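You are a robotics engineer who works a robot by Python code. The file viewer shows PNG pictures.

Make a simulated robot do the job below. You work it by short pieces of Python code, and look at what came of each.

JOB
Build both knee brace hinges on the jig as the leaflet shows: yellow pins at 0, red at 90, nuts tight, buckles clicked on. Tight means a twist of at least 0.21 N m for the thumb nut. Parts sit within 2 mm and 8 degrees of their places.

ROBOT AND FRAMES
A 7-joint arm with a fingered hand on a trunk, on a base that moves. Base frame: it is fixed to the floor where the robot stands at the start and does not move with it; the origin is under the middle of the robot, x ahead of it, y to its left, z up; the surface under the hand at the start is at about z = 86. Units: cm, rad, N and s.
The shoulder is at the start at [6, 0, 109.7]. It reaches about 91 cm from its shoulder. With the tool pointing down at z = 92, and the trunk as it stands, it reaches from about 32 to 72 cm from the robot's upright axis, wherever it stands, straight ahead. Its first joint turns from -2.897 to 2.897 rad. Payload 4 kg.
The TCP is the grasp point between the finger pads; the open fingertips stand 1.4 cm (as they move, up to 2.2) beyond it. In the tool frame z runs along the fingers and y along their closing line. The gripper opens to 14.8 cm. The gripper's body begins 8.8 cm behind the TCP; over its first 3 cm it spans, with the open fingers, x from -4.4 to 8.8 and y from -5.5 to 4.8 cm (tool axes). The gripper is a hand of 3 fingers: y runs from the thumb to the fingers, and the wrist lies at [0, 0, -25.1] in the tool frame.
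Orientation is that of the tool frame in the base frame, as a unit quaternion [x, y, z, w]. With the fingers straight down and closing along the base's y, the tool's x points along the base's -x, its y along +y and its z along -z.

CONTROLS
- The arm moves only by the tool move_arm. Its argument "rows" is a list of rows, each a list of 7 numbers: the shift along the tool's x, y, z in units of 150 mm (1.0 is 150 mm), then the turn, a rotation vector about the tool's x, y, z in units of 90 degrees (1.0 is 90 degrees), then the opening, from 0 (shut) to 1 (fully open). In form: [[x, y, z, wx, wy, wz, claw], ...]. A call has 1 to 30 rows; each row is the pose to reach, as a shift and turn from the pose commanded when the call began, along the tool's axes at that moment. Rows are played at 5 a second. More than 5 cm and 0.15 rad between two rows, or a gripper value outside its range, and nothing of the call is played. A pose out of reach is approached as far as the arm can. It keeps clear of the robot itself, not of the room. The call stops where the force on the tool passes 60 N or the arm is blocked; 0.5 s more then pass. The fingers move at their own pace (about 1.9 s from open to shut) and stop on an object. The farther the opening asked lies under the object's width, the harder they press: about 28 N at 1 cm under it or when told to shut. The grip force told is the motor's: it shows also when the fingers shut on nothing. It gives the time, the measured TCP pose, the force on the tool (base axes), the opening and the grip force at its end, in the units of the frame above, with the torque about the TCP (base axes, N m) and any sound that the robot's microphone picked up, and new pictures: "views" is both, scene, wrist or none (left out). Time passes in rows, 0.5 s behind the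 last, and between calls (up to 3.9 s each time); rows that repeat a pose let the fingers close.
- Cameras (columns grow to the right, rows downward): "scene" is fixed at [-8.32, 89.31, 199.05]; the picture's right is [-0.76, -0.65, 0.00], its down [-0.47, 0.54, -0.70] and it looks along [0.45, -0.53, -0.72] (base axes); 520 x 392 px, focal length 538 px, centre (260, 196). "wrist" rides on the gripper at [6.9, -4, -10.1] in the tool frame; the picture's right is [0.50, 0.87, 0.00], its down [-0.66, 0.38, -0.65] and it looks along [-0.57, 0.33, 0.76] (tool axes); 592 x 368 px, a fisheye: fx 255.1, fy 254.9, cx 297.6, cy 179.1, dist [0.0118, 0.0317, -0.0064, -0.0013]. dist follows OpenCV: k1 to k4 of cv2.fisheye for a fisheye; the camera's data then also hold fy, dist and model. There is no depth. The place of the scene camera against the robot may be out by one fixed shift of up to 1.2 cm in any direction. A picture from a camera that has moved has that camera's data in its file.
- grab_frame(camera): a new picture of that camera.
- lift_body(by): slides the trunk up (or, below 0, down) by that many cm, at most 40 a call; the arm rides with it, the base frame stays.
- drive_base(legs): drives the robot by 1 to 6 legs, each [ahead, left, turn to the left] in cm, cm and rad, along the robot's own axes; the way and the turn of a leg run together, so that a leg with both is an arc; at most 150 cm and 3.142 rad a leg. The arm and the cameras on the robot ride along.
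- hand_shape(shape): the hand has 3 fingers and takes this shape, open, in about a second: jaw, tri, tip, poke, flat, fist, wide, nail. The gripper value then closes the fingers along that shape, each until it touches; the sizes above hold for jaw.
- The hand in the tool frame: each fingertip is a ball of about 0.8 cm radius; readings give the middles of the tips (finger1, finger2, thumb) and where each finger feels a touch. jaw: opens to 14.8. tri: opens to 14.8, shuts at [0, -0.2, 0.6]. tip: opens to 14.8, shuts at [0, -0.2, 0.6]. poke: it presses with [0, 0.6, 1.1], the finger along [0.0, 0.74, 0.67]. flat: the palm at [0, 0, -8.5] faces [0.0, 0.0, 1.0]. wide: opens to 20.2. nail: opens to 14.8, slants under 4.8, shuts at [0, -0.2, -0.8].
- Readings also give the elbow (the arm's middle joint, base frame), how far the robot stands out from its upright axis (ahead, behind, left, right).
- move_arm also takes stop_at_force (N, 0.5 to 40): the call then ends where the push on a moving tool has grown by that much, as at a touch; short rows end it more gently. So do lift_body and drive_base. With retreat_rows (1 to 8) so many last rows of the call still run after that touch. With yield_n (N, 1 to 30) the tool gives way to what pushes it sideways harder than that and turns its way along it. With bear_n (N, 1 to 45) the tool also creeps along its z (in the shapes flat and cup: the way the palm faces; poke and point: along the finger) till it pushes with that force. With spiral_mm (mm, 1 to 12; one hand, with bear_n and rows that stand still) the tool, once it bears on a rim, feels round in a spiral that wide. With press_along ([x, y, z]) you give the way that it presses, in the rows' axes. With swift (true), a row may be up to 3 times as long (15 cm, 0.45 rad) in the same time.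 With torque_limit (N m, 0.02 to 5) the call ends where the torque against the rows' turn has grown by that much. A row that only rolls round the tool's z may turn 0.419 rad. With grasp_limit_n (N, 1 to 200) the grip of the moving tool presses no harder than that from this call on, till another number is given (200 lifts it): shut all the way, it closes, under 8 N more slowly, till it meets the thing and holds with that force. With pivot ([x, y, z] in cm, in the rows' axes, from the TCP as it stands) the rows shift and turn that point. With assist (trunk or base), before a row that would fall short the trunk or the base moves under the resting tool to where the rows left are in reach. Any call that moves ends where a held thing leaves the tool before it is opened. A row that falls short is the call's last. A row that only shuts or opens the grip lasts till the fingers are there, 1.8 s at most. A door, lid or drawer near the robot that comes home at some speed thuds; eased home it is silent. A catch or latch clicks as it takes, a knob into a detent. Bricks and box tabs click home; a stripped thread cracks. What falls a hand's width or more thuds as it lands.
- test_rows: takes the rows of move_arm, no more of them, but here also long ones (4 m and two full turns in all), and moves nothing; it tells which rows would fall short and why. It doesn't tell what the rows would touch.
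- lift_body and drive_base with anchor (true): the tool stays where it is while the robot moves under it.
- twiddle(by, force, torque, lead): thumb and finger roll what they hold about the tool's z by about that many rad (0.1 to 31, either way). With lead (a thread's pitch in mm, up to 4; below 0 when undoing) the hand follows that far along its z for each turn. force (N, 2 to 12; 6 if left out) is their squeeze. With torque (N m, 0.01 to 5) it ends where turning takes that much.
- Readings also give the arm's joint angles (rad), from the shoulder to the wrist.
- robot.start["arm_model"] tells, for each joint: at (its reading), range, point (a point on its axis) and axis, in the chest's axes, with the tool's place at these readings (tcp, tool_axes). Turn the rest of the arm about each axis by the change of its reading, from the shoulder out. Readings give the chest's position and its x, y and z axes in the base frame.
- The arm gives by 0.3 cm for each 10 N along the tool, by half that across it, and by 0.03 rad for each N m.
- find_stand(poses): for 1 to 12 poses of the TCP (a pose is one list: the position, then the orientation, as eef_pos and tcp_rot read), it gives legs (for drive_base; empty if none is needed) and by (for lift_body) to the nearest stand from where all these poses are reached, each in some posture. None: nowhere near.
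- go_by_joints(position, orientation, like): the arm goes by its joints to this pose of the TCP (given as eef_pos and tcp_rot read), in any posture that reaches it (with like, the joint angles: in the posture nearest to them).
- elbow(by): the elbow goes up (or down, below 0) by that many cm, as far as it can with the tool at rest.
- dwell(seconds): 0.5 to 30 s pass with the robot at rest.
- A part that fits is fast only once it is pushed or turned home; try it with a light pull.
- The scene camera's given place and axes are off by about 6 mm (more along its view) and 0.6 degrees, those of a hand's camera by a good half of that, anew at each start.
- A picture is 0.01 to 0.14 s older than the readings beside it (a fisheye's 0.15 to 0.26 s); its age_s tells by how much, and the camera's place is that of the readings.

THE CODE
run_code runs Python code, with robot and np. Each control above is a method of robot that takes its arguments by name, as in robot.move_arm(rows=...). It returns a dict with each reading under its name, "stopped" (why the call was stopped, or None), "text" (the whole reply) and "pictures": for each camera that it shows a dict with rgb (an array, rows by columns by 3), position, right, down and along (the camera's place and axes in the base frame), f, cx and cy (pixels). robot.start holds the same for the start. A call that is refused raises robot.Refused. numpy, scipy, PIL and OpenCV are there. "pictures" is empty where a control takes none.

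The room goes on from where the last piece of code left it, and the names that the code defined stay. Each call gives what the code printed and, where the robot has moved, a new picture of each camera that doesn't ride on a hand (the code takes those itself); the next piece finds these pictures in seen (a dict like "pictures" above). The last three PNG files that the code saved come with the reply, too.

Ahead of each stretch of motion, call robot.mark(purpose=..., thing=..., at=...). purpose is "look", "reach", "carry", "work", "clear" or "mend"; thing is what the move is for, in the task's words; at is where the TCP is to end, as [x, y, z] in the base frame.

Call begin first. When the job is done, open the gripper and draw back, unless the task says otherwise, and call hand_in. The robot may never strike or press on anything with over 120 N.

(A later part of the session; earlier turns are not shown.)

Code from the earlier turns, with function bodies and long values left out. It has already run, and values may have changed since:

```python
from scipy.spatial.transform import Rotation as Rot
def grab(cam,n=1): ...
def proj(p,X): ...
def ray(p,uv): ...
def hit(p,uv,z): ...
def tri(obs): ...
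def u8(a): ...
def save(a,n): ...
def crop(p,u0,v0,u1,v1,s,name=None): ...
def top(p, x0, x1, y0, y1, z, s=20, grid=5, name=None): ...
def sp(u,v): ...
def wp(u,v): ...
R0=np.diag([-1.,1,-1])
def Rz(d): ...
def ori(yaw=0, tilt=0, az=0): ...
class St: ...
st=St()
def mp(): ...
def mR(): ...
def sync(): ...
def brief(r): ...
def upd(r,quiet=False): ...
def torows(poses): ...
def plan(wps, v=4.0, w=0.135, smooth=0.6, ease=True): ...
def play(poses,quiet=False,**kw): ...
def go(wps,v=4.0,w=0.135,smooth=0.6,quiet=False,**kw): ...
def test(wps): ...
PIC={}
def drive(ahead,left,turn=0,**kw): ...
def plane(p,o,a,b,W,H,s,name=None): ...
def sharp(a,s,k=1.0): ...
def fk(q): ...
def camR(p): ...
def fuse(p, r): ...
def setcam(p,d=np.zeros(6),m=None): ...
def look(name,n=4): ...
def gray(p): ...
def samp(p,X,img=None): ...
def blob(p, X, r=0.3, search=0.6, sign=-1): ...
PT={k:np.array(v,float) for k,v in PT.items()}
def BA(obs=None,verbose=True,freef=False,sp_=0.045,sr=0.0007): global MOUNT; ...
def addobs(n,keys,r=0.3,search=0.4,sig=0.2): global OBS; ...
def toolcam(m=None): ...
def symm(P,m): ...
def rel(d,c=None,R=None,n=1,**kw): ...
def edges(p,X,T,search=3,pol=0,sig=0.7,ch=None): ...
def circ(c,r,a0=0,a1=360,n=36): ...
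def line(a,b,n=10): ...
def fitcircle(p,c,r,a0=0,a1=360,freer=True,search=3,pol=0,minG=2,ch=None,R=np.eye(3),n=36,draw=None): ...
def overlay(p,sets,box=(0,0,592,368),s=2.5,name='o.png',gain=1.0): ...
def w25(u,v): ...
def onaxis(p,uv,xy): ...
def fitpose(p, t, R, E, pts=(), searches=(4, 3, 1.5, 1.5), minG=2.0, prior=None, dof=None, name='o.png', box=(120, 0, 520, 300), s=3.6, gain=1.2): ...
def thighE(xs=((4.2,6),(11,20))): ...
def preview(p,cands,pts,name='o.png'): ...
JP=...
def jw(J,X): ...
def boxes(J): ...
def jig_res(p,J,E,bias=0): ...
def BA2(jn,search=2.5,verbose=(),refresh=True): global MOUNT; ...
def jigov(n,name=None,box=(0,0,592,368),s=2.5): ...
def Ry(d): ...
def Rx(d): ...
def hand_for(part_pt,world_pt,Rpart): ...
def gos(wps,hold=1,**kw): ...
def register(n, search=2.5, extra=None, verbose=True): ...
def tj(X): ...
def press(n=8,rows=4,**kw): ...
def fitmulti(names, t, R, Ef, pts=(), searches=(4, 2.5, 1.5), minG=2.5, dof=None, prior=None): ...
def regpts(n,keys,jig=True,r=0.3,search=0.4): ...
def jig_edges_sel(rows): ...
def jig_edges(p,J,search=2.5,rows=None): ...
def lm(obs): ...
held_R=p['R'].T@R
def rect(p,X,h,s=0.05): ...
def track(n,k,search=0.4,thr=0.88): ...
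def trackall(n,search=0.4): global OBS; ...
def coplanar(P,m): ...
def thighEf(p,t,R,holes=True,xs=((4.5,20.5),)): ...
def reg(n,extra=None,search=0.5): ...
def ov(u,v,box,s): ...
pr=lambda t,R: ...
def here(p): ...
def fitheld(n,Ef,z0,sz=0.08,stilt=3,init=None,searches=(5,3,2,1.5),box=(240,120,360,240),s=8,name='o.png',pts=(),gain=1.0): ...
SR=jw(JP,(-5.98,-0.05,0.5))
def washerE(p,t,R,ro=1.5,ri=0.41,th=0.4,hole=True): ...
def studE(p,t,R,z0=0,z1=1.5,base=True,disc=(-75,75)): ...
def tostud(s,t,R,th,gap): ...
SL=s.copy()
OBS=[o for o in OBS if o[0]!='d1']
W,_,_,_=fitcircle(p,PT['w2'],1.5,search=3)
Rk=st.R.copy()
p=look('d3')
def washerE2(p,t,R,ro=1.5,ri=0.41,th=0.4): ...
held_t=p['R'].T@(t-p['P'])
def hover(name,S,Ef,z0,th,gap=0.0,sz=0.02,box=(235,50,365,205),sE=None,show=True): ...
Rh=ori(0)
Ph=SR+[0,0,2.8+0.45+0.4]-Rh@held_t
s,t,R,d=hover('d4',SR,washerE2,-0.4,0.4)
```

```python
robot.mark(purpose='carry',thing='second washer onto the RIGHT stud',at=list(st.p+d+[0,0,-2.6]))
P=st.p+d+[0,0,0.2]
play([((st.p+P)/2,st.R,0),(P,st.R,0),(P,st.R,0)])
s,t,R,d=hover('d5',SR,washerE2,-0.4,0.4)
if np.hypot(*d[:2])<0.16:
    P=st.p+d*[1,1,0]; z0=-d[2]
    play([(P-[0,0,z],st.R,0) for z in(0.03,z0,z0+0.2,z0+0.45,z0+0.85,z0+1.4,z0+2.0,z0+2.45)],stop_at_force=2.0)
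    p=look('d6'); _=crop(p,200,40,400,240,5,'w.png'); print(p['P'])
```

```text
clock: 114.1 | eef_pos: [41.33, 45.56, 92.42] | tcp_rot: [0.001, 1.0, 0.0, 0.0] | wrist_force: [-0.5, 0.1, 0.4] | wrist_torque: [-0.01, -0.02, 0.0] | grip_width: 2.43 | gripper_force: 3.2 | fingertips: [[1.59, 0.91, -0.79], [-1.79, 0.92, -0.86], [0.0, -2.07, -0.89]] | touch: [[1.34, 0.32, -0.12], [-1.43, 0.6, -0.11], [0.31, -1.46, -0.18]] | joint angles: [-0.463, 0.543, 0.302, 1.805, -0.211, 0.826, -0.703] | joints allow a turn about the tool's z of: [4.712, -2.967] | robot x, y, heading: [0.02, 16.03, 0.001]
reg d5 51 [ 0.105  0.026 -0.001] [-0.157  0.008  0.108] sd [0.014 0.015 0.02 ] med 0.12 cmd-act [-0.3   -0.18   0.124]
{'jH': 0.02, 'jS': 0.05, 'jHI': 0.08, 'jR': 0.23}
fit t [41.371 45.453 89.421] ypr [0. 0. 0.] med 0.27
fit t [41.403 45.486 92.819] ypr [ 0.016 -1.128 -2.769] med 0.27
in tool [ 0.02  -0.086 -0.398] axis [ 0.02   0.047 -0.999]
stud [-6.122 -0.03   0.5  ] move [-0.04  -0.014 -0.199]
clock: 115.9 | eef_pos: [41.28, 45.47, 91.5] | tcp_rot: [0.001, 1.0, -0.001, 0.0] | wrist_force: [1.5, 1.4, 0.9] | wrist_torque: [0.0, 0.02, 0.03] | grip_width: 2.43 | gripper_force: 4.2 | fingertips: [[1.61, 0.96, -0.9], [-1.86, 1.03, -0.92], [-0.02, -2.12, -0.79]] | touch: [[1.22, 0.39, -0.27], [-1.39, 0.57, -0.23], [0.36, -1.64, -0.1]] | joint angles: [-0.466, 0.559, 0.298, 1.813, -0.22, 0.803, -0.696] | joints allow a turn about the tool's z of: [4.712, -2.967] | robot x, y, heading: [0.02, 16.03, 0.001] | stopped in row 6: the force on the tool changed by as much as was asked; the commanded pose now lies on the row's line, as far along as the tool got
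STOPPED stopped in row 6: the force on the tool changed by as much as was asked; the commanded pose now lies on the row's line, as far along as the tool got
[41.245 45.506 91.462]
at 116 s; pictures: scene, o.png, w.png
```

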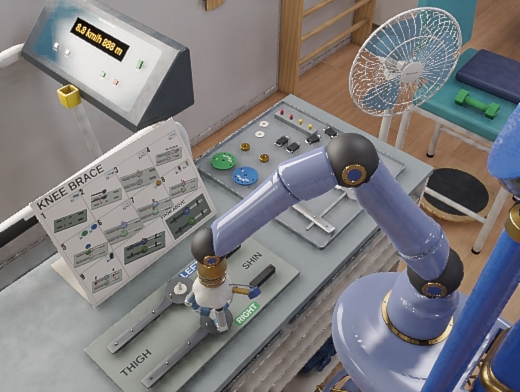

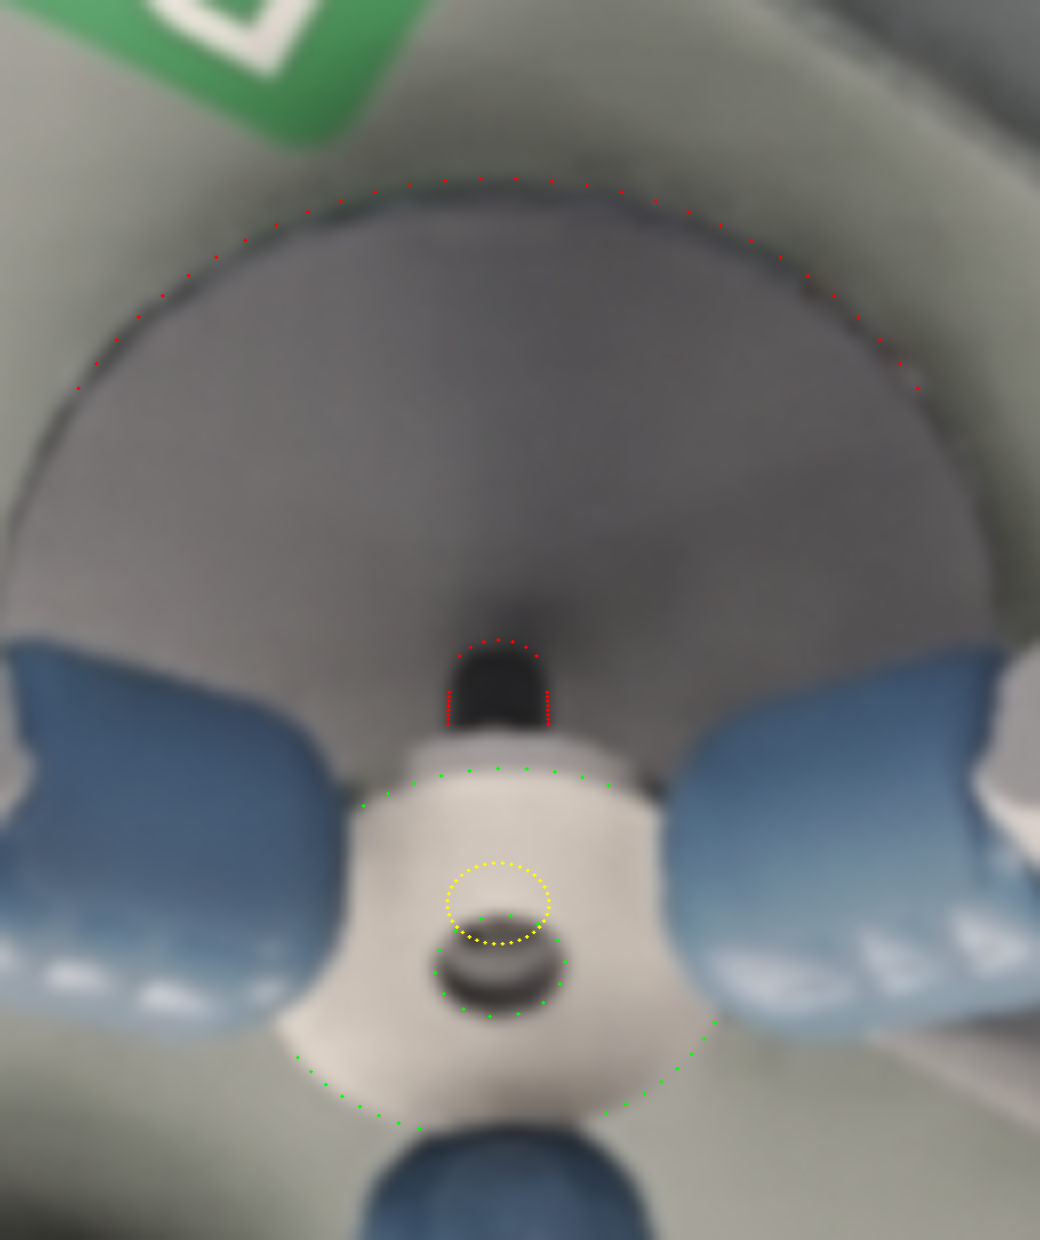

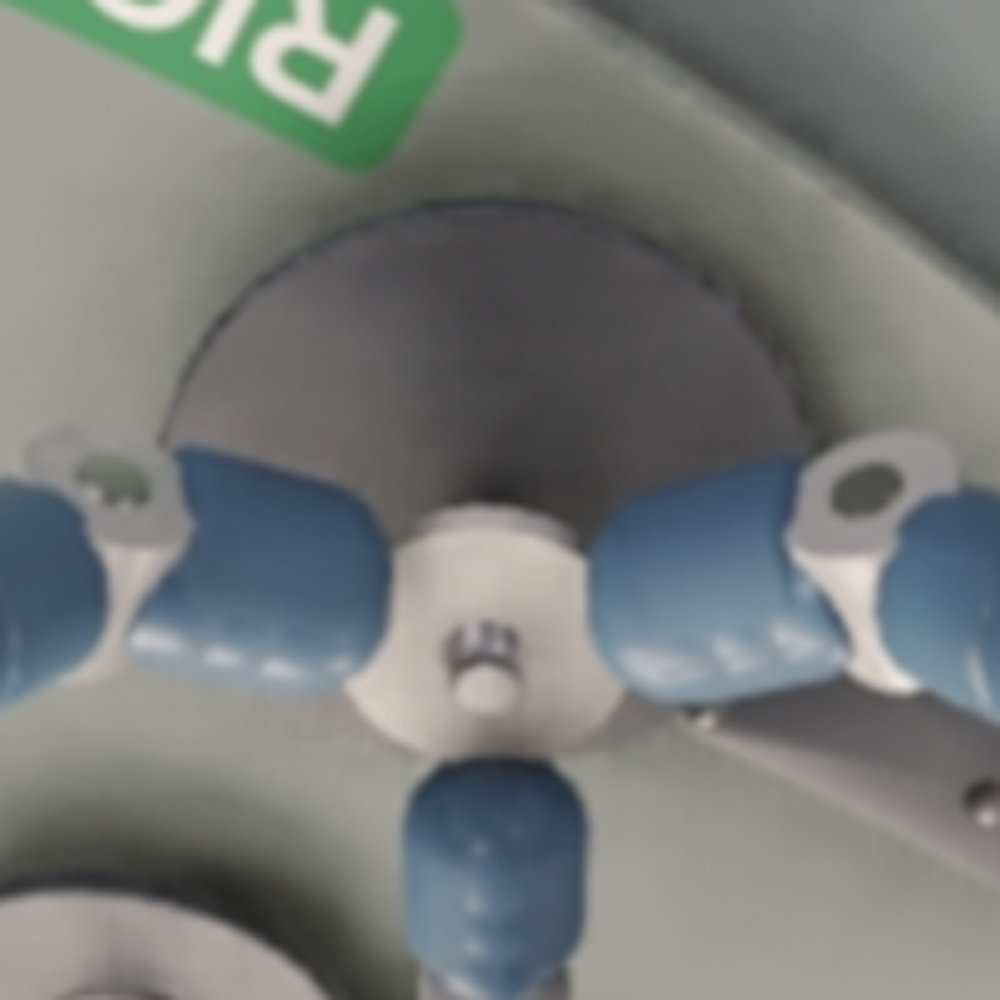

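```python
import re
def play(poses,quiet=False,**kw):
    k=int(np.ceil(len(poses)/30)); m=int(np.ceil(len(poses)/k))
    for i in range(0,len(poses),m):
        ch=poses[i:i+m]; p0,R0_=st.p.copy(),st.R.copy()
        r=upd(robot.move_arm(rows=torows(ch),**kw),quiet)
        st.p,st.R,st.c=ch[-1][0].copy(),ch[-1][1].copy(),ch[-1][2]
        s=r['stopped']
        if s:
            mm=re.search(r'row (\d+)',s)
            if mm and "row's line" in s:
                j=min(int(mm.group(1)),len(ch))-1; st.R=ch[j][1].copy(); st.c=ch[j][2]
                pts=np.array([p0]+[c[0] for c in ch[:j+1]]); a,b=pts[-2],pts[-1]; dd=b-a
                st.p=b+dd*((mp()-b)@dd)/(dd@dd) if dd@dd>1e-8 else b.copy()
                if Rot.from_matrix(st.R.T@mR()).magnitude()>0.015: st.R=mR()
                if np.linalg.norm(st.p-mp())>0.7: st.p=mp()
            else: sync()
            break
        if 'bear_n' in kw: st.p=mp()
        if 'yield_n' in kw or np.linalg.norm(mp()-st.p)>1.0: sync()
    return r
st.R=ori(0)
P=st.p+[0.05,0.05,0]
play([(P-[0,0,z],st.R,0) for z in(0.3,0.8,1.3,1.65)],stop_at_force=4)
robot.mark(purpose='clear',thing='second washer',at=list(st.p+[0,0,4]))
play([(st.p,st.R,0.26)]*3)
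gos([(st.p+[0,0,4],None,None,1.5)],hold=0)
p=look('d7'); _=crop(p,0,0,592,368,2.5,'w.png')
```

```text
clock: 116.9 | eef_pos: [41.24, 45.62, 91.4] | tcp_rot: [0.001, 1.0, -0.001, 0.0] | wrist_force: [0.6, 0.5, 0.4] | wrist_torque: [-0.02, 0.01, 0.01] | grip_width: 2.44 | gripper_force: 5.2 | fingertips: [[1.61, 0.96, -0.9], [-1.84, 0.94, -0.76], [-0.06, -2.13, -0.94]] | touch: [[1.31, 0.31, -0.26], [-1.4, 0.52, -0.1], [0.37, -1.61, -0.18]] | joint angles: [-0.468, 0.564, 0.298, 1.81, -0.22, 0.801, -0.695] | joints allow a turn about the tool's z of: [4.712, -2.967] | robot x, y, heading: [0.02, 16.03, 0.001] | stopped in row 3: the force on the tool changed by as much as was asked; the commanded pose now lies on the row's line, as far along as the tool got
clock: 118.5 | eef_pos: [41.22, 45.61, 91.42] | tcp_rot: [0.001, 1.0, -0.001, 0.0] | wrist_force: [0.9, 0.3, 0.7] | mean force: [0.15, 0.25, 0.11] | wrist_torque: [0.03, -0.02, 0.02] | grip_width: 3.82 | gripper_force: 0.0 | fingertips: [[2.28, 1.37, -0.83], [-2.29, 1.3, -0.76], [0.03, -2.74, -0.87]] | joint angles: [-0.468, 0.564, 0.298, 1.81, -0.22, 0.801, -0.695] | joints allow a turn about the tool's z of: [4.712, -2.967] | robot x, y, heading: [0.02, 16.03, 0.001]
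clock: 120.0 | eef_pos: [41.17, 45.69, 95.37] | tcp_rot: [0.001, 1.0, -0.001, 0.0] | wrist_force: [0.0, 0.6, -0.2] | wrist_torque: [-0.04, 0.0, 0.0] | grip_width: 3.82 | gripper_force: 0.0 | fingertips: [[2.28, 1.37, -0.83], [-2.29, 1.3, -0.76], [0.03, -2.74, -0.87]] | joint angles: [-0.452, 0.496, 0.319, 1.78, -0.194, 0.897, -0.714] | joints allow a turn about the tool's z of: [4.712, -2.967] | robot x, y, heading: [0.02, 16.03, 0.001]
at 120 s; pictures: scene, w.png
```

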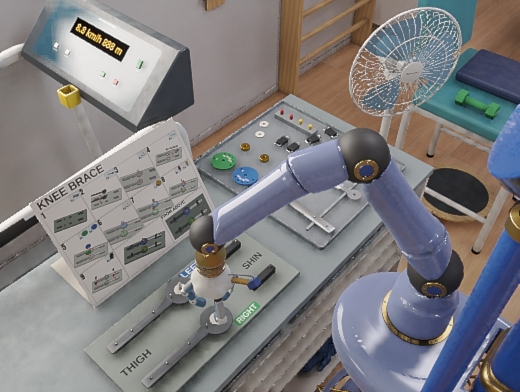

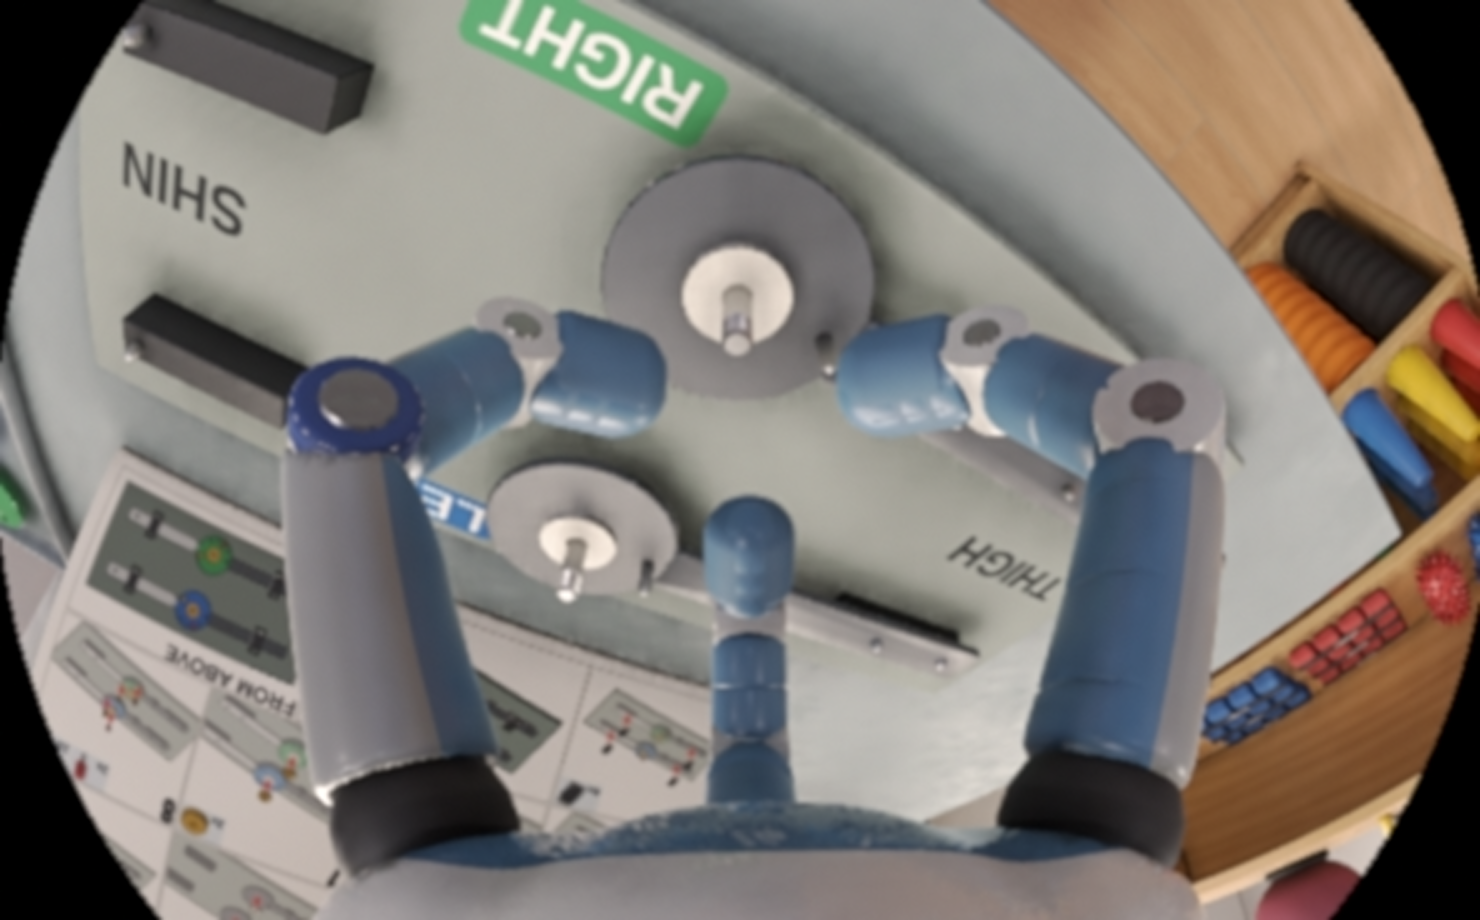

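```python
reg('d7'); p=PIC['d7']
for S in(SR,SL):
    t,R=fitmulti(['d7'],S+[0,0,0.4],np.eye(3),lambda p,t,R:[circ((0,0,0),1.5,20,340,30)+(-1,0.3)],searches=(4,2,1.5),dof=(1,1,1,0,0,0)); print(tj(t))
st.p=p['P'].copy()
a,b=PT['sB0'],PT['sB2']; print(a,b); u=(b-a)*[1,1,0]; u/=np.linalg.norm(u); ys=np.degrees(np.arctan2(u[1],u[0]))
G=a+9.4*u+Rz(ys)@[0,0.7,0]
robot.mark(purpose='reach',thing='shin bar',at=[G[0],G[1],86.62])
gos([((44,30,96),None,0.31),((G[0],G[1]+3,93),ori(ys),0.31),((G[0],G[1],90.2),None,0.31,1.5)],hold=2)
p=look('e1'); regpts('e1','sA2 w3 n1 b0',r=0.35)
crop(p,0,0,592,368,2.5,'w.png'); _=top(p,36,64,-17,-5,87.83,s=45,grid=1,name='t.png')
```

```text
reg d7 49 [ 0.038 -0.036 -0.002] [ 0.339  0.159 -0.184] sd [0.013 0.018 0.017] med 0.15 cmd-act [ 0.089 -0.131  0.127]
{'jH': 0.15, 'jG': 0.01, 'jT': 0.12, 'jS': 0.07, 'jN': 0.03, 'jHI': 0.1, 'jL': 0.15, 'jR': 0.23}
fit t [40.297 44.922 91.702] ypr [0. 0. 0.] med 0.58
[-7.183 -0.587  2.782]
fit t [51.719 44.83  91.099] ypr [0. 0. 0.] med 0.2
[ 4.238 -0.404  2.178]
[ 40.218 -11.519  87.675] [ 59.599 -11.874  87.931]
clock: 124.2 | eef_pos: [49.54, -11.11, 90.49] | tcp_rot: [0.011, 1.0, -0.002, -0.001] | wrist_force: [0.8, 0.3, -0.4] | mean force: [-0.27, -0.07, -0.08] | wrist_torque: [0.03, -0.01, 0.0] | grip_width: 4.77 | gripper_force: 0.0 | fingertips: [[2.75, 1.59, -0.77], [-2.67, 1.63, -0.74], [-0.05, -3.13, -0.79]] | joint angles: [0.639, 0.693, 0.12, 1.581, -0.105, 0.874, -2.026] | joints allow a turn about the tool's z of: [5.76, -1.571] | robot x, y, heading: [0.02, 16.03, 0.001]
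reg e1 38 [ 0.016 -0.021 -0.04 ] [ 0.391  0.619 -0.528] sd [0.029 0.027 0.027] med 0.27 cmd-act [ 0.062  0.13  -0.155]
{'sA2': 0.22, 'w3': 0.27, 'n1': 0.28, 'b0': 0.08}
at 124 s; pictures: scene, w.png, t.png
```

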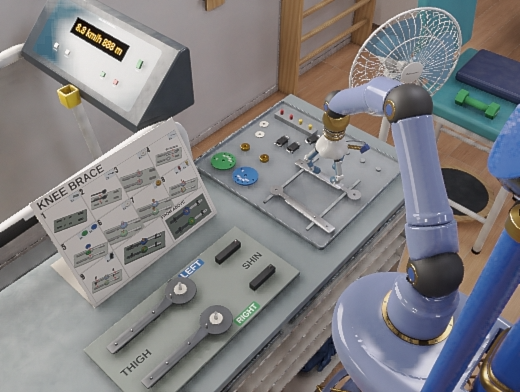

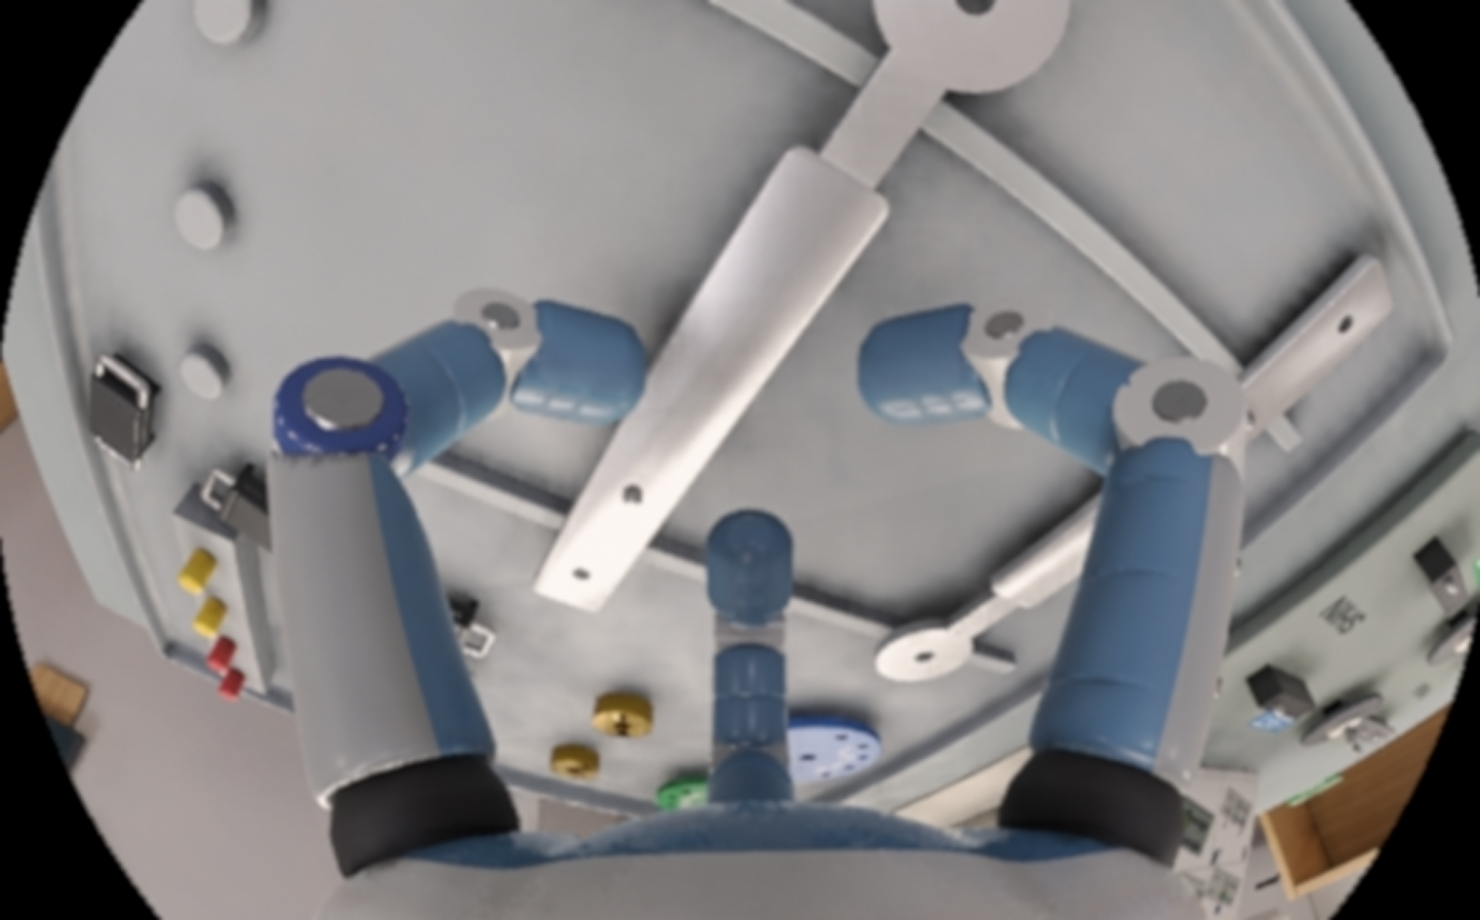

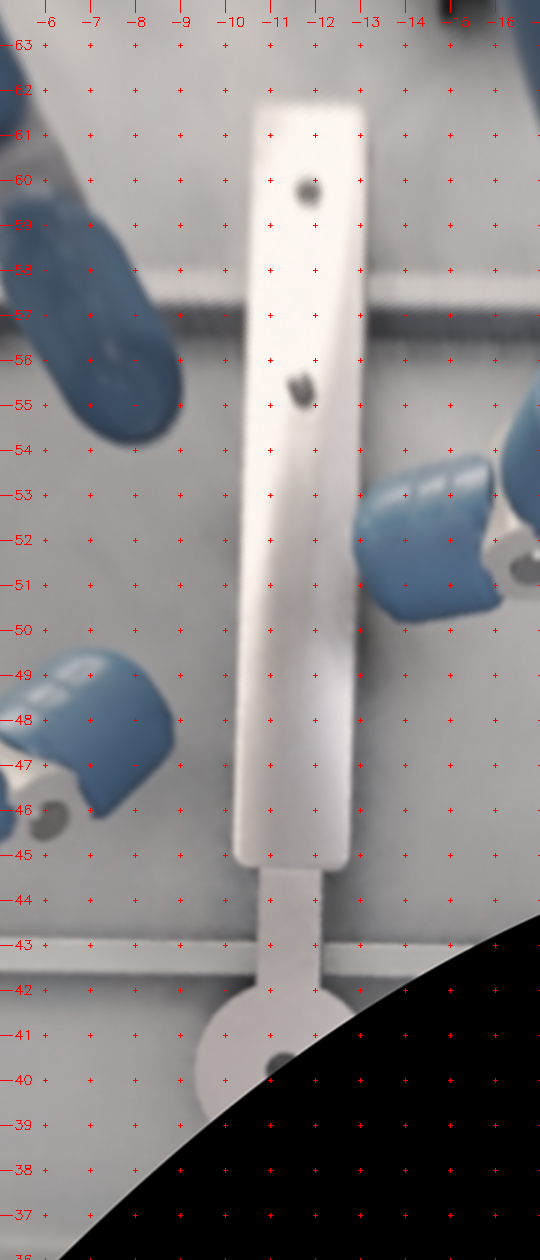

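```python
p=PIC['d7']; S_=[]
for S in(jw(JP,(-6.1,-0.03,0.5)),jw(JP,(6.08,0.04,0.5))):
    t,R=fitmulti(['d7'],S+[0,0,0.4],np.eye(3),lambda p,t,R:[circ((0,0,0),1.5,20,340,30)+(1,0.3)],searches=(2,1.5),dof=(0,0,1,0,0,0)); print(tj(t)); S_.append(circ(t,1.5)[0])
overlay(p,S_,(180,50,360,250),5)
def shinE(p,t,R,h2=True,xs=((5,8),(11.5,21)),h0=True):
    c=R.T@(p['position']-t); X,T=circ((0,0,0),2.0,28,332,36); X[:,2]=np.where(((c-X)[:,:2]*X[:,:2]).sum(1)>0,-0.47,-0.02)
    E=[(X,T,0,0.35)]
    if h0: E.append(circ((0,0,0),0.41,0,360,14)+(0,0.3))
    if h2: E.append(circ((19.5,0,0),0.27,0,360,8)+(0,0.3))
    for s in(1,-1):
        E.append(line((2.3,0.7*s,-0.47 if s*c[1]>0.7 else -0.02),(4.2,0.7*s,-0.47 if s*c[1]>0.7 else -0.02),6)+(0,0.45))
        for a,b in xs:
            z=-0.45 if s*c[1]>1.25 else -0.04; E.append(line((a,1.25*s,z),(b,1.25*s,z),int(1.5*(b-a)+2))+(0,0.6))
    E.append(line((21.5,-1,-0.04),(21.5,1,-0.04),4)+(0,0.5))
    return E
p=PIC['e1']
tS,RS=fitmulti(['e1'],(40.2,-11.35,87.83),Rz(-1.3),shinE,searches=(3,2,1.5),dof=(1,1,0,0,0,1))
t_,R_=fitmulti(['e1'],tS,RS,shinE,searches=(2,1.5))
_=overlay(p,[np.vstack([e[0]@RS.T+tS for e in shinE(p,tS,RS)])],(190,0,450,260),4.5,'o2.png')
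```

```text
fit t [41.393 45.453 89.85 ] ypr [0. 0. 0.] med 0.95
[-6.1   -0.03   0.929]
fit t [53.571 45.23  89.856] ypr [0. 0. 0.] med 0.42
[6.08  0.04  0.936]
fit t [ 40.197 -11.311  87.83 ] ypr [-1.435  0.     0.   ] med 0.39
fit t [ 40.139 -11.18   87.347] ypr [-2.021 -1.65   7.008] med 0.61
at 124 s; pictures: o.png, o2.png
```

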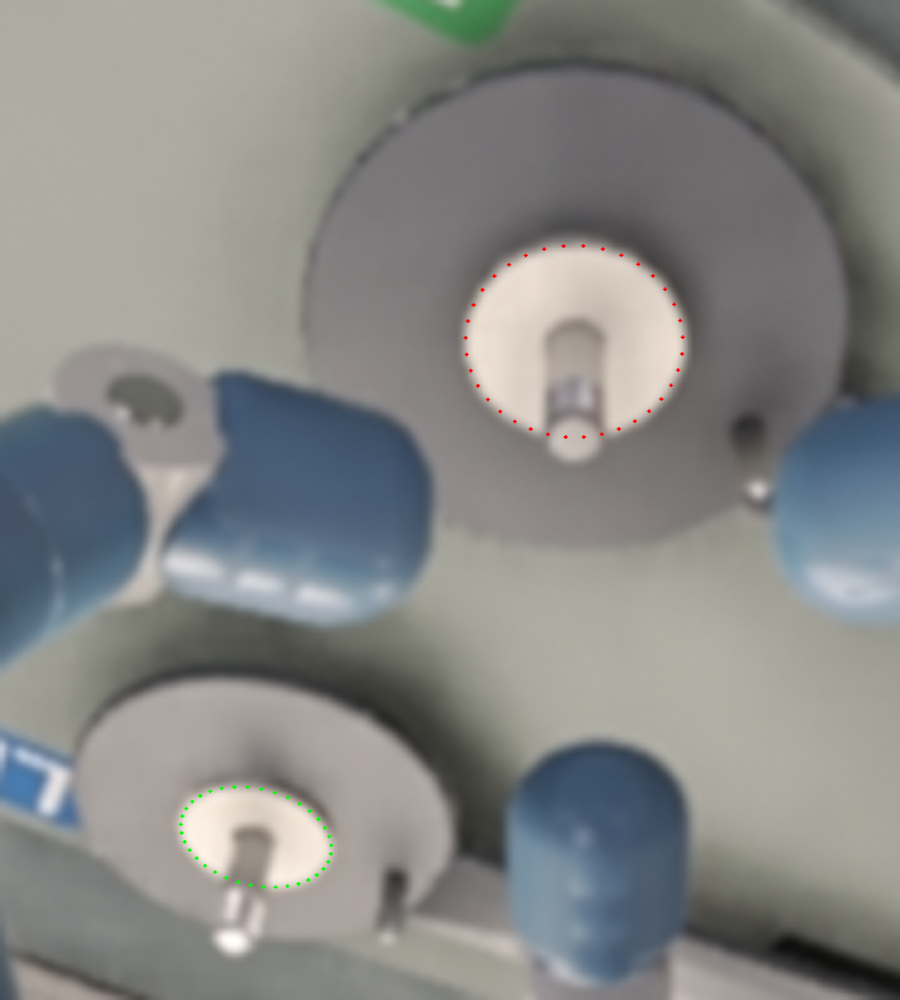

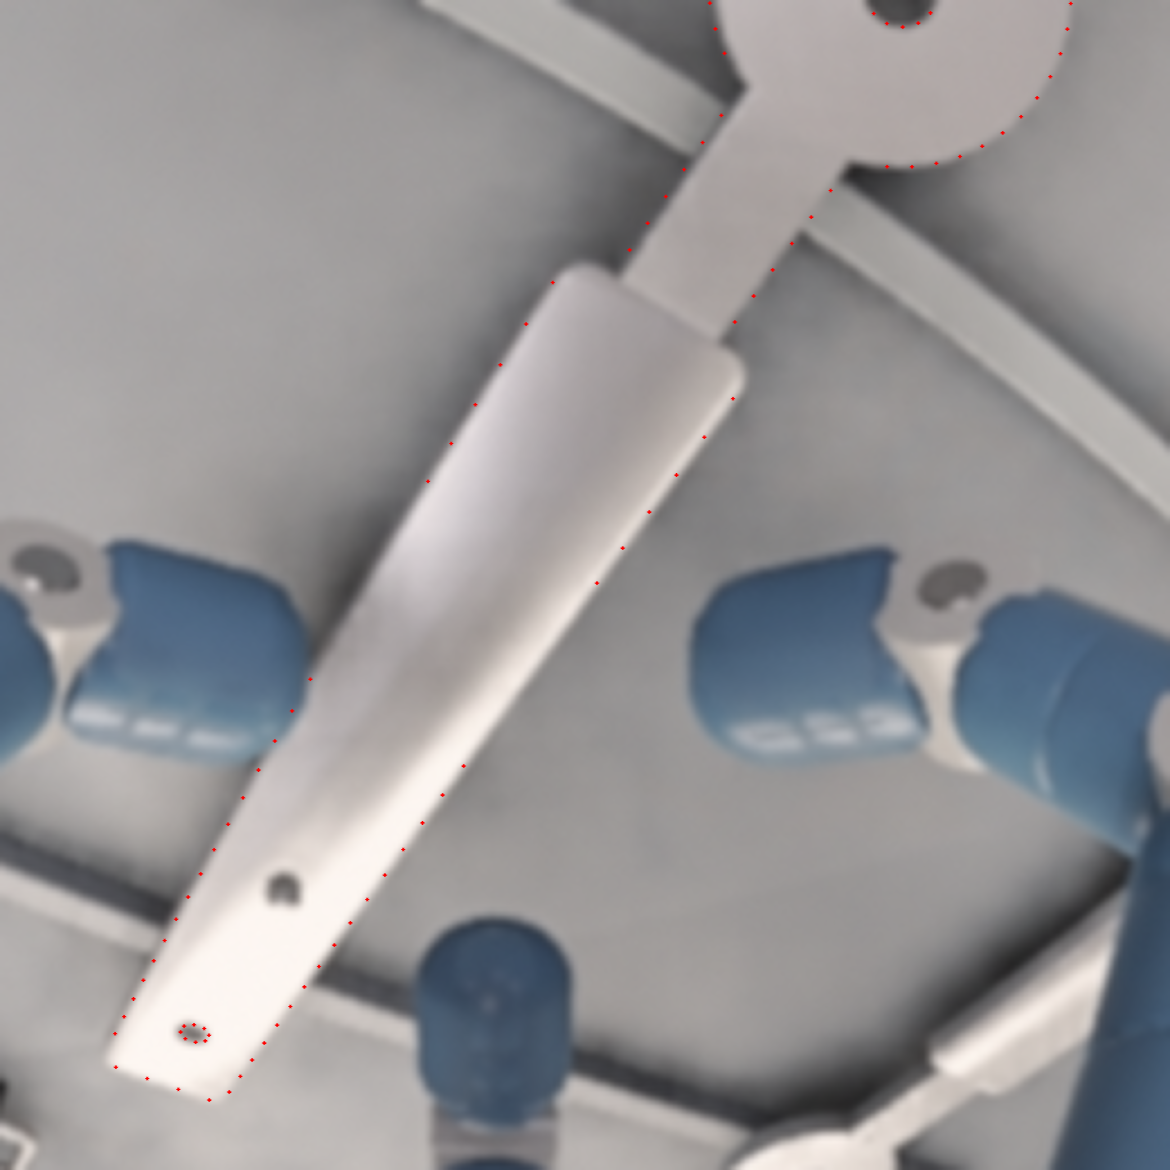

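```python
def shinE(p,t,R,h2=True,xs=((5,8),(11.5,21)),h0=True,neck=True):
    X,T=circ((0,0,-0.02),2.0,28,332,48)
    E=[(X,T,1,0.3)]
    if h0: E.append(circ((0,0,0),0.41,0,360,14)+(-1,0.3))
    if h2: E.append(circ((19.5,0,0),0.27,0,360,8)+(-1,0.3))
    for s in(1,-1):
        if neck: E.append(line((2.3,0.7*s,-0.02),(4.2,0.7*s,-0.02),6)+(0,0.45))
        for a,b in xs: E.append(line((a,1.25*s,-0.1),(b,1.25*s,-0.1),int(1.5*(b-a)+2))+(0,0.8))
    return E
p=PIC['e1']
tS,RS=fitmulti(['e1'],tS,RS,shinE,searches=(2,1.5),dof=(1,1,0,0,0,1))
t_,R_=fitmulti(['e1'],tS,RS,shinE,searches=(2,1.5))
ys=Rot.from_matrix(RS).as_euler('ZYX',degrees=True)[0]
G=tS+RS@[9.3,0.7,0]; st.p=p['P'].copy()
robot.mark(purpose='reach',thing='shin bar',at=[G[0],G[1],86.65])
go([((G[0],G[1],88.6),ori(ys),None,0.8),((G[0],G[1],86.68),None,None,0.5)],smooth=0.4,stop_at_force=3)
p=look('e2'); regpts('e2','sA2 n1',r=0.35)
t2,R2=fitmulti(['e2'],tS,RS,shinE,searches=(3,2,1.5))
play([(st.p,st.R,0.0)]*9,grasp_limit_n=13)
p=look('e3'); crop(p,0,0,592,368,2.5,'w.png');print(p['P'])
```

```text
fit t [ 40.205 -11.32   87.83 ] ypr [-1.506  0.     0.   ] med 0.48
fit t [ 40.189 -11.293  87.682] ypr [-1.627 -0.548  3.465] med 0.44
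clock: 126.3 | eef_pos: [49.41, -10.8, 86.72] | tcp_rot: [0.011, 1.0, -0.002, -0.001] | wrist_force: [0.4, -0.4, -0.1] | wrist_torque: [0.02, -0.02, 0.02] | grip_width: 4.77 | gripper_force: 0.2 | fingertips: [[2.75, 1.59, -0.77], [-2.67, 1.63, -0.74], [-0.05, -3.13, -0.79]] | joint angles: [0.632, 0.752, 0.115, 1.606, -0.115, 0.791, -2.014] | joints allow a turn about the tool's z of: [5.76, -1.571] | robot x, y, heading: [0.02, 16.03, 0.001]
reg e2 25 [-0.006 -0.045 -0.005] [ 0.638  0.109 -0.069] sd [0.025 0.032 0.026] med 0.15 cmd-act [ 0.015 -0.049 -0.01 ]
{'sA2': 0.05, 'n1': 0.13}
fit t [ 40.214 -11.274  87.736] ypr [-1.527 -0.311  1.938] med 0.37
clock: 128.7 | eef_pos: [49.42, -10.81, 86.71] | tcp_rot: [0.011, 1.0, -0.002, -0.001] | wrist_force: [0.3, 0.1, -1.0] | mean force: [0.04, -0.17, 0.2] | wrist_torque: [-0.01, -0.02, 0.02] | grip_width: 2.62 | gripper_force: 13.7 | fingertips: [[1.23, 1.05, -1.1], [-1.24, 1.01, -1.09], [0.01, -2.58, -0.78]] | touch: [[1.19, 0.48, -1.11], [-1.24, 0.5, -1.08], [-0.01, -2.1, -0.88]] | joint angles: [0.632, 0.752, 0.115, 1.606, -0.115, 0.791, -2.014] | joints allow a turn about the tool's z of: [5.76, -1.571] | robot x, y, heading: [0.02, 16.03, 0.001]
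[ 49.519 -10.78   86.685]
at 129 s; pictures: scene, w.png
```

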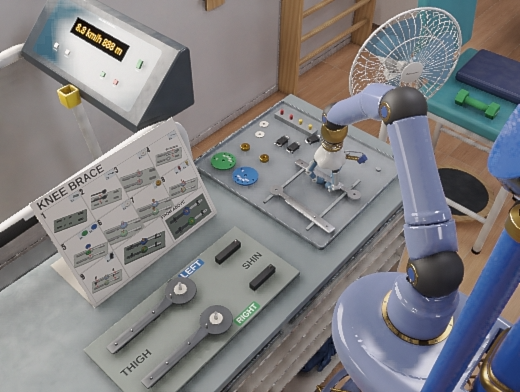

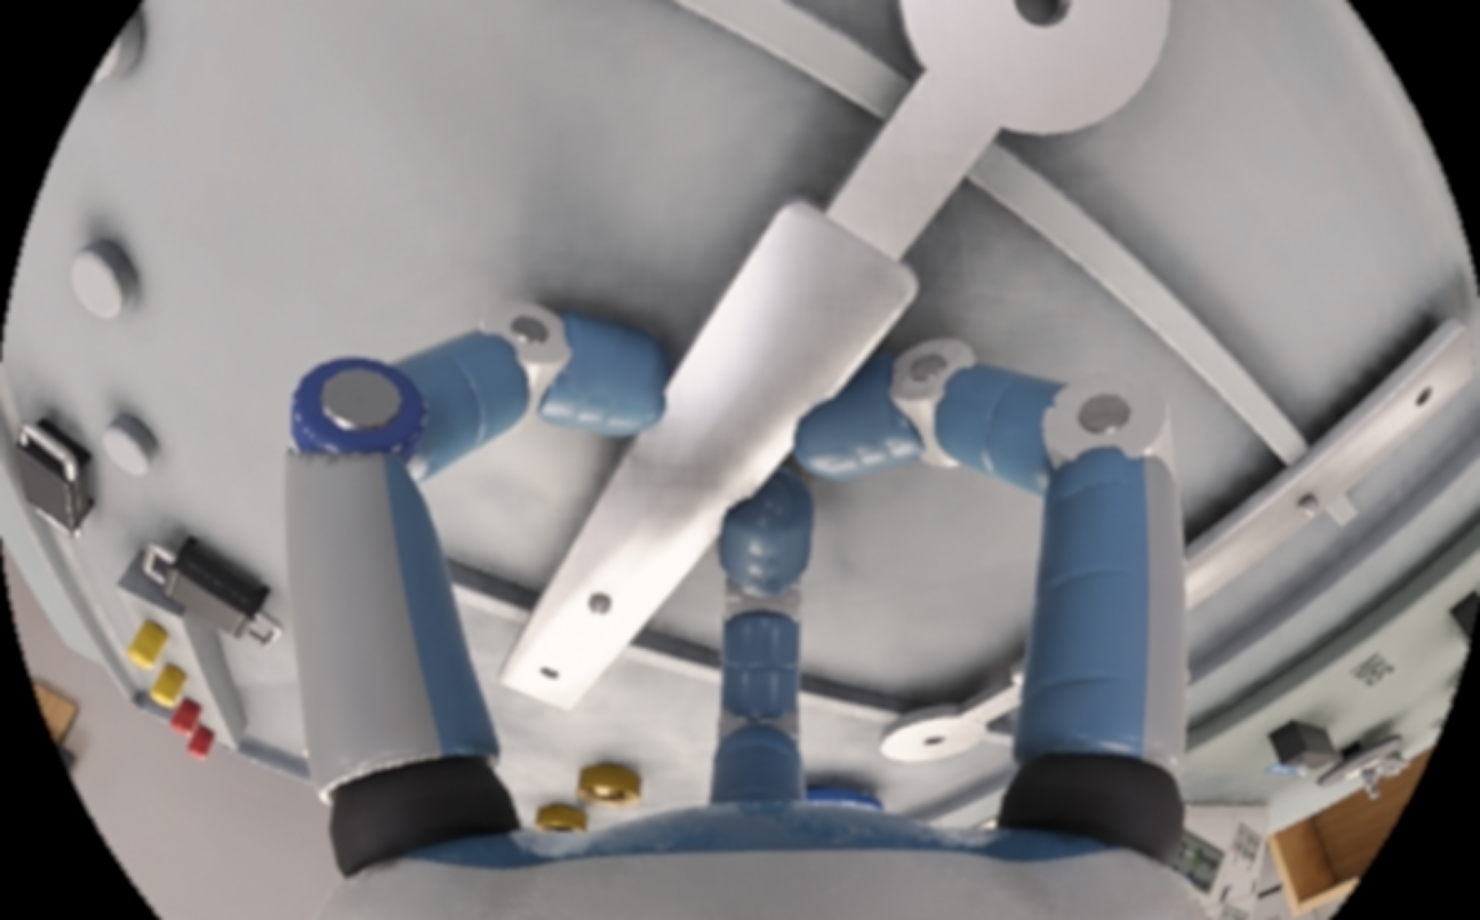

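```python
def fitshin(n,init=None,name='o.png',searches=(4,3,2,1.5),box=(190,0,490,300),extra=None,**kw):
    global held_t,held_R
    p=PIC[n]; t,R=(p['P']+p['R']@held_t,p['R']@held_R) if init is None else init
    Ef=lambda p,t,R:shinE(p,t,R,**kw)
    t,R=fitmulti([n],t,R,Ef,searches=searches,prior=extra)
    held_t=p['R'].T@(t-p['P']); held_R=p['R'].T@R
    print('grip pt in tool',held_t+held_R@[9.3,0,0],'eye',held_t)
    if name: overlay(p,[np.vstack([e[0]@R.T+t for e in Ef(p,t,R)])],box,4,name)
    return t,R
robot.mark(purpose='carry',thing='shin bar to the LEFT row',at=[53,36,93])
gos([(st.p+[0,0,1],None,None,0.6),(st.p+[0,0.5,4],None,None,1.5)],hold=0)
p=look('e4'); t,R=fitshin('e4',(tS+(p['P']-PIC['e3']['P'])+[0,0,0.1],RS))
Rs=Rz(-90+JP['yaw'])
SL=jw(JP,(6.08,0.04,0.5)); SR=jw(JP,(-6.1,-0.03,0.5))
Ph,Rh=hand_for((0,0,-0.5),SL+[0,0,2.8+1.0],Rs); print(Ph,Rot.from_matrix(Rh@R0.T).as_euler('ZYX',degrees=True))
```

```text
clock: 130.3 | eef_pos: [49.51, -10.4, 90.61] | tcp_rot: [0.011, 1.0, -0.002, -0.001] | wrist_force: [-0.9, -0.4, -1.4] | wrist_torque: [0.01, 0.05, 0.01] | grip_width: 2.61 | gripper_force: 13.2 | fingertips: [[1.23, 1.05, -1.1], [-1.24, 1.01, -1.09], [0.01, -2.58, -0.78]] | touch: [[1.13, 0.51, -1.14], [-1.23, 0.46, -1.06], [-0.09, -2.21, -0.8]] | joint angles: [0.634, 0.675, 0.127, 1.602, -0.108, 0.869, -2.011] | joints allow a turn about the tool's z of: [5.76, -1.571] | robot x, y, heading: [0.02, 16.03, 0.001]
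fit t [ 40.281 -10.831  91.973] ypr [-1.629  0.202  7.167] med 0.51
grip pt in tool [-0.057 -0.74  -1.268] eye [ 9.243 -0.69  -1.291]
[53.919 35.977 92.368] [-91.055  -0.101  -7.393]
at 130 s; pictures: scene, o.png
```

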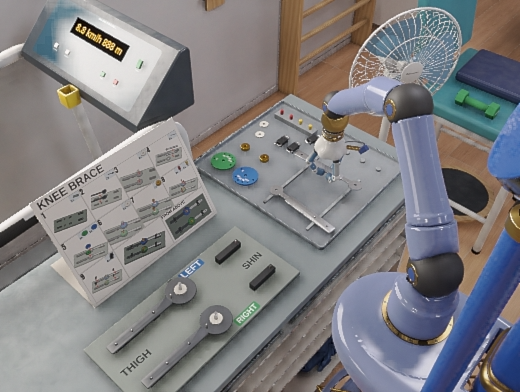

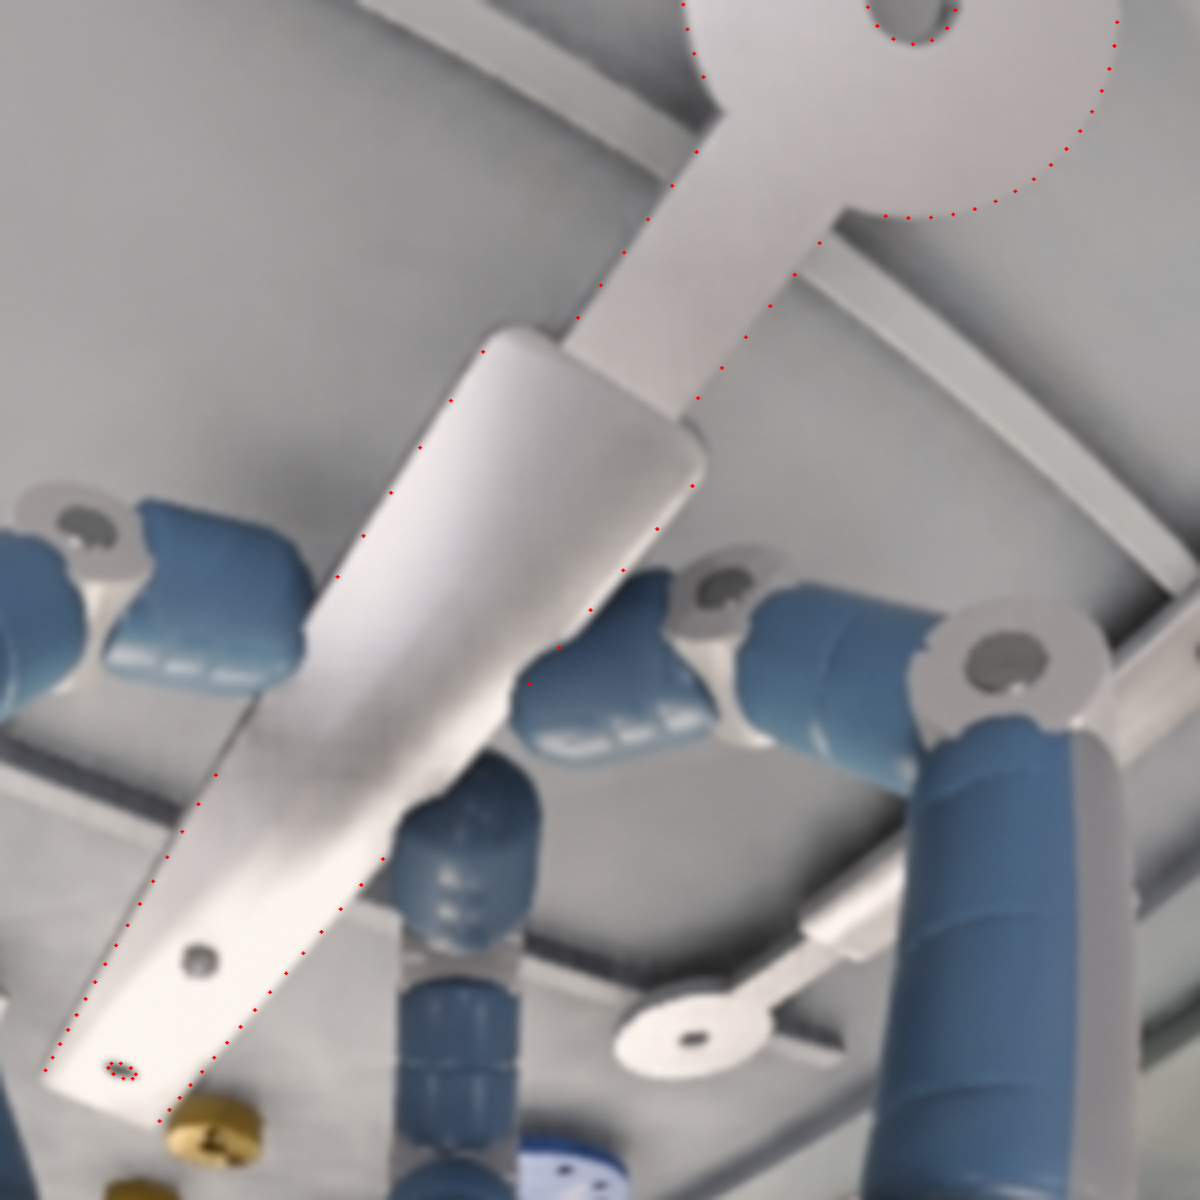

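```python
save(np.hstack([crop(PIC[n],395,0,440,22,11) for n in('e2','e3','e4')]),'c.png')
def shinE2(p,t,R,**kw):
    c=R.T@(p['position']-t); a=np.degrees(np.arctan2(c[1],c[0]))+180
    E=shinE(p,t,R,h0=False,**kw)
    return E+[circ((0,0,0),0.41,0,360,24)+(-1,0.2),circ((0,0,-0.5),0.41,a-50,a+50,12)+(1,0.15)]
for n,init in(('e2',(t2,R2)),('e4',(t,R))):
    tt,RR=fitmulti([n],*init,shinE2,searches=(2,1.5,1.5))
p=PIC['e2']; tt,RR=fitmulti(['e2'],tS,RS,shinE,searches=(2,1.5),dof=(1,1,0,0,0,1))
a=overlay(p,[circ(tt,0.41)[0],circ(tt-[0,0,0.5],0.41)[0]],(395,0,440,22),16,None)
b=overlay(PIC['e4'],[circ((0,0,0),0.41)[0]@R.T+t,circ((0,0,-0.5),0.41)[0]@R.T+t],(395,0,440,22),16,None)
save(np.hstack([a,b]),'o.png')
```

```text
fit t [ 40.217 -11.271  87.745] ypr [-1.547 -0.28   1.505] med 0.47
fit t [ 40.278 -10.814  91.944] ypr [-1.691  0.114  7.425] med 0.48
fit t [ 40.226 -11.299  87.83 ] ypr [-1.462  0.     0.   ] med 0.48
at 130 s; pictures: c.png, o.png
```

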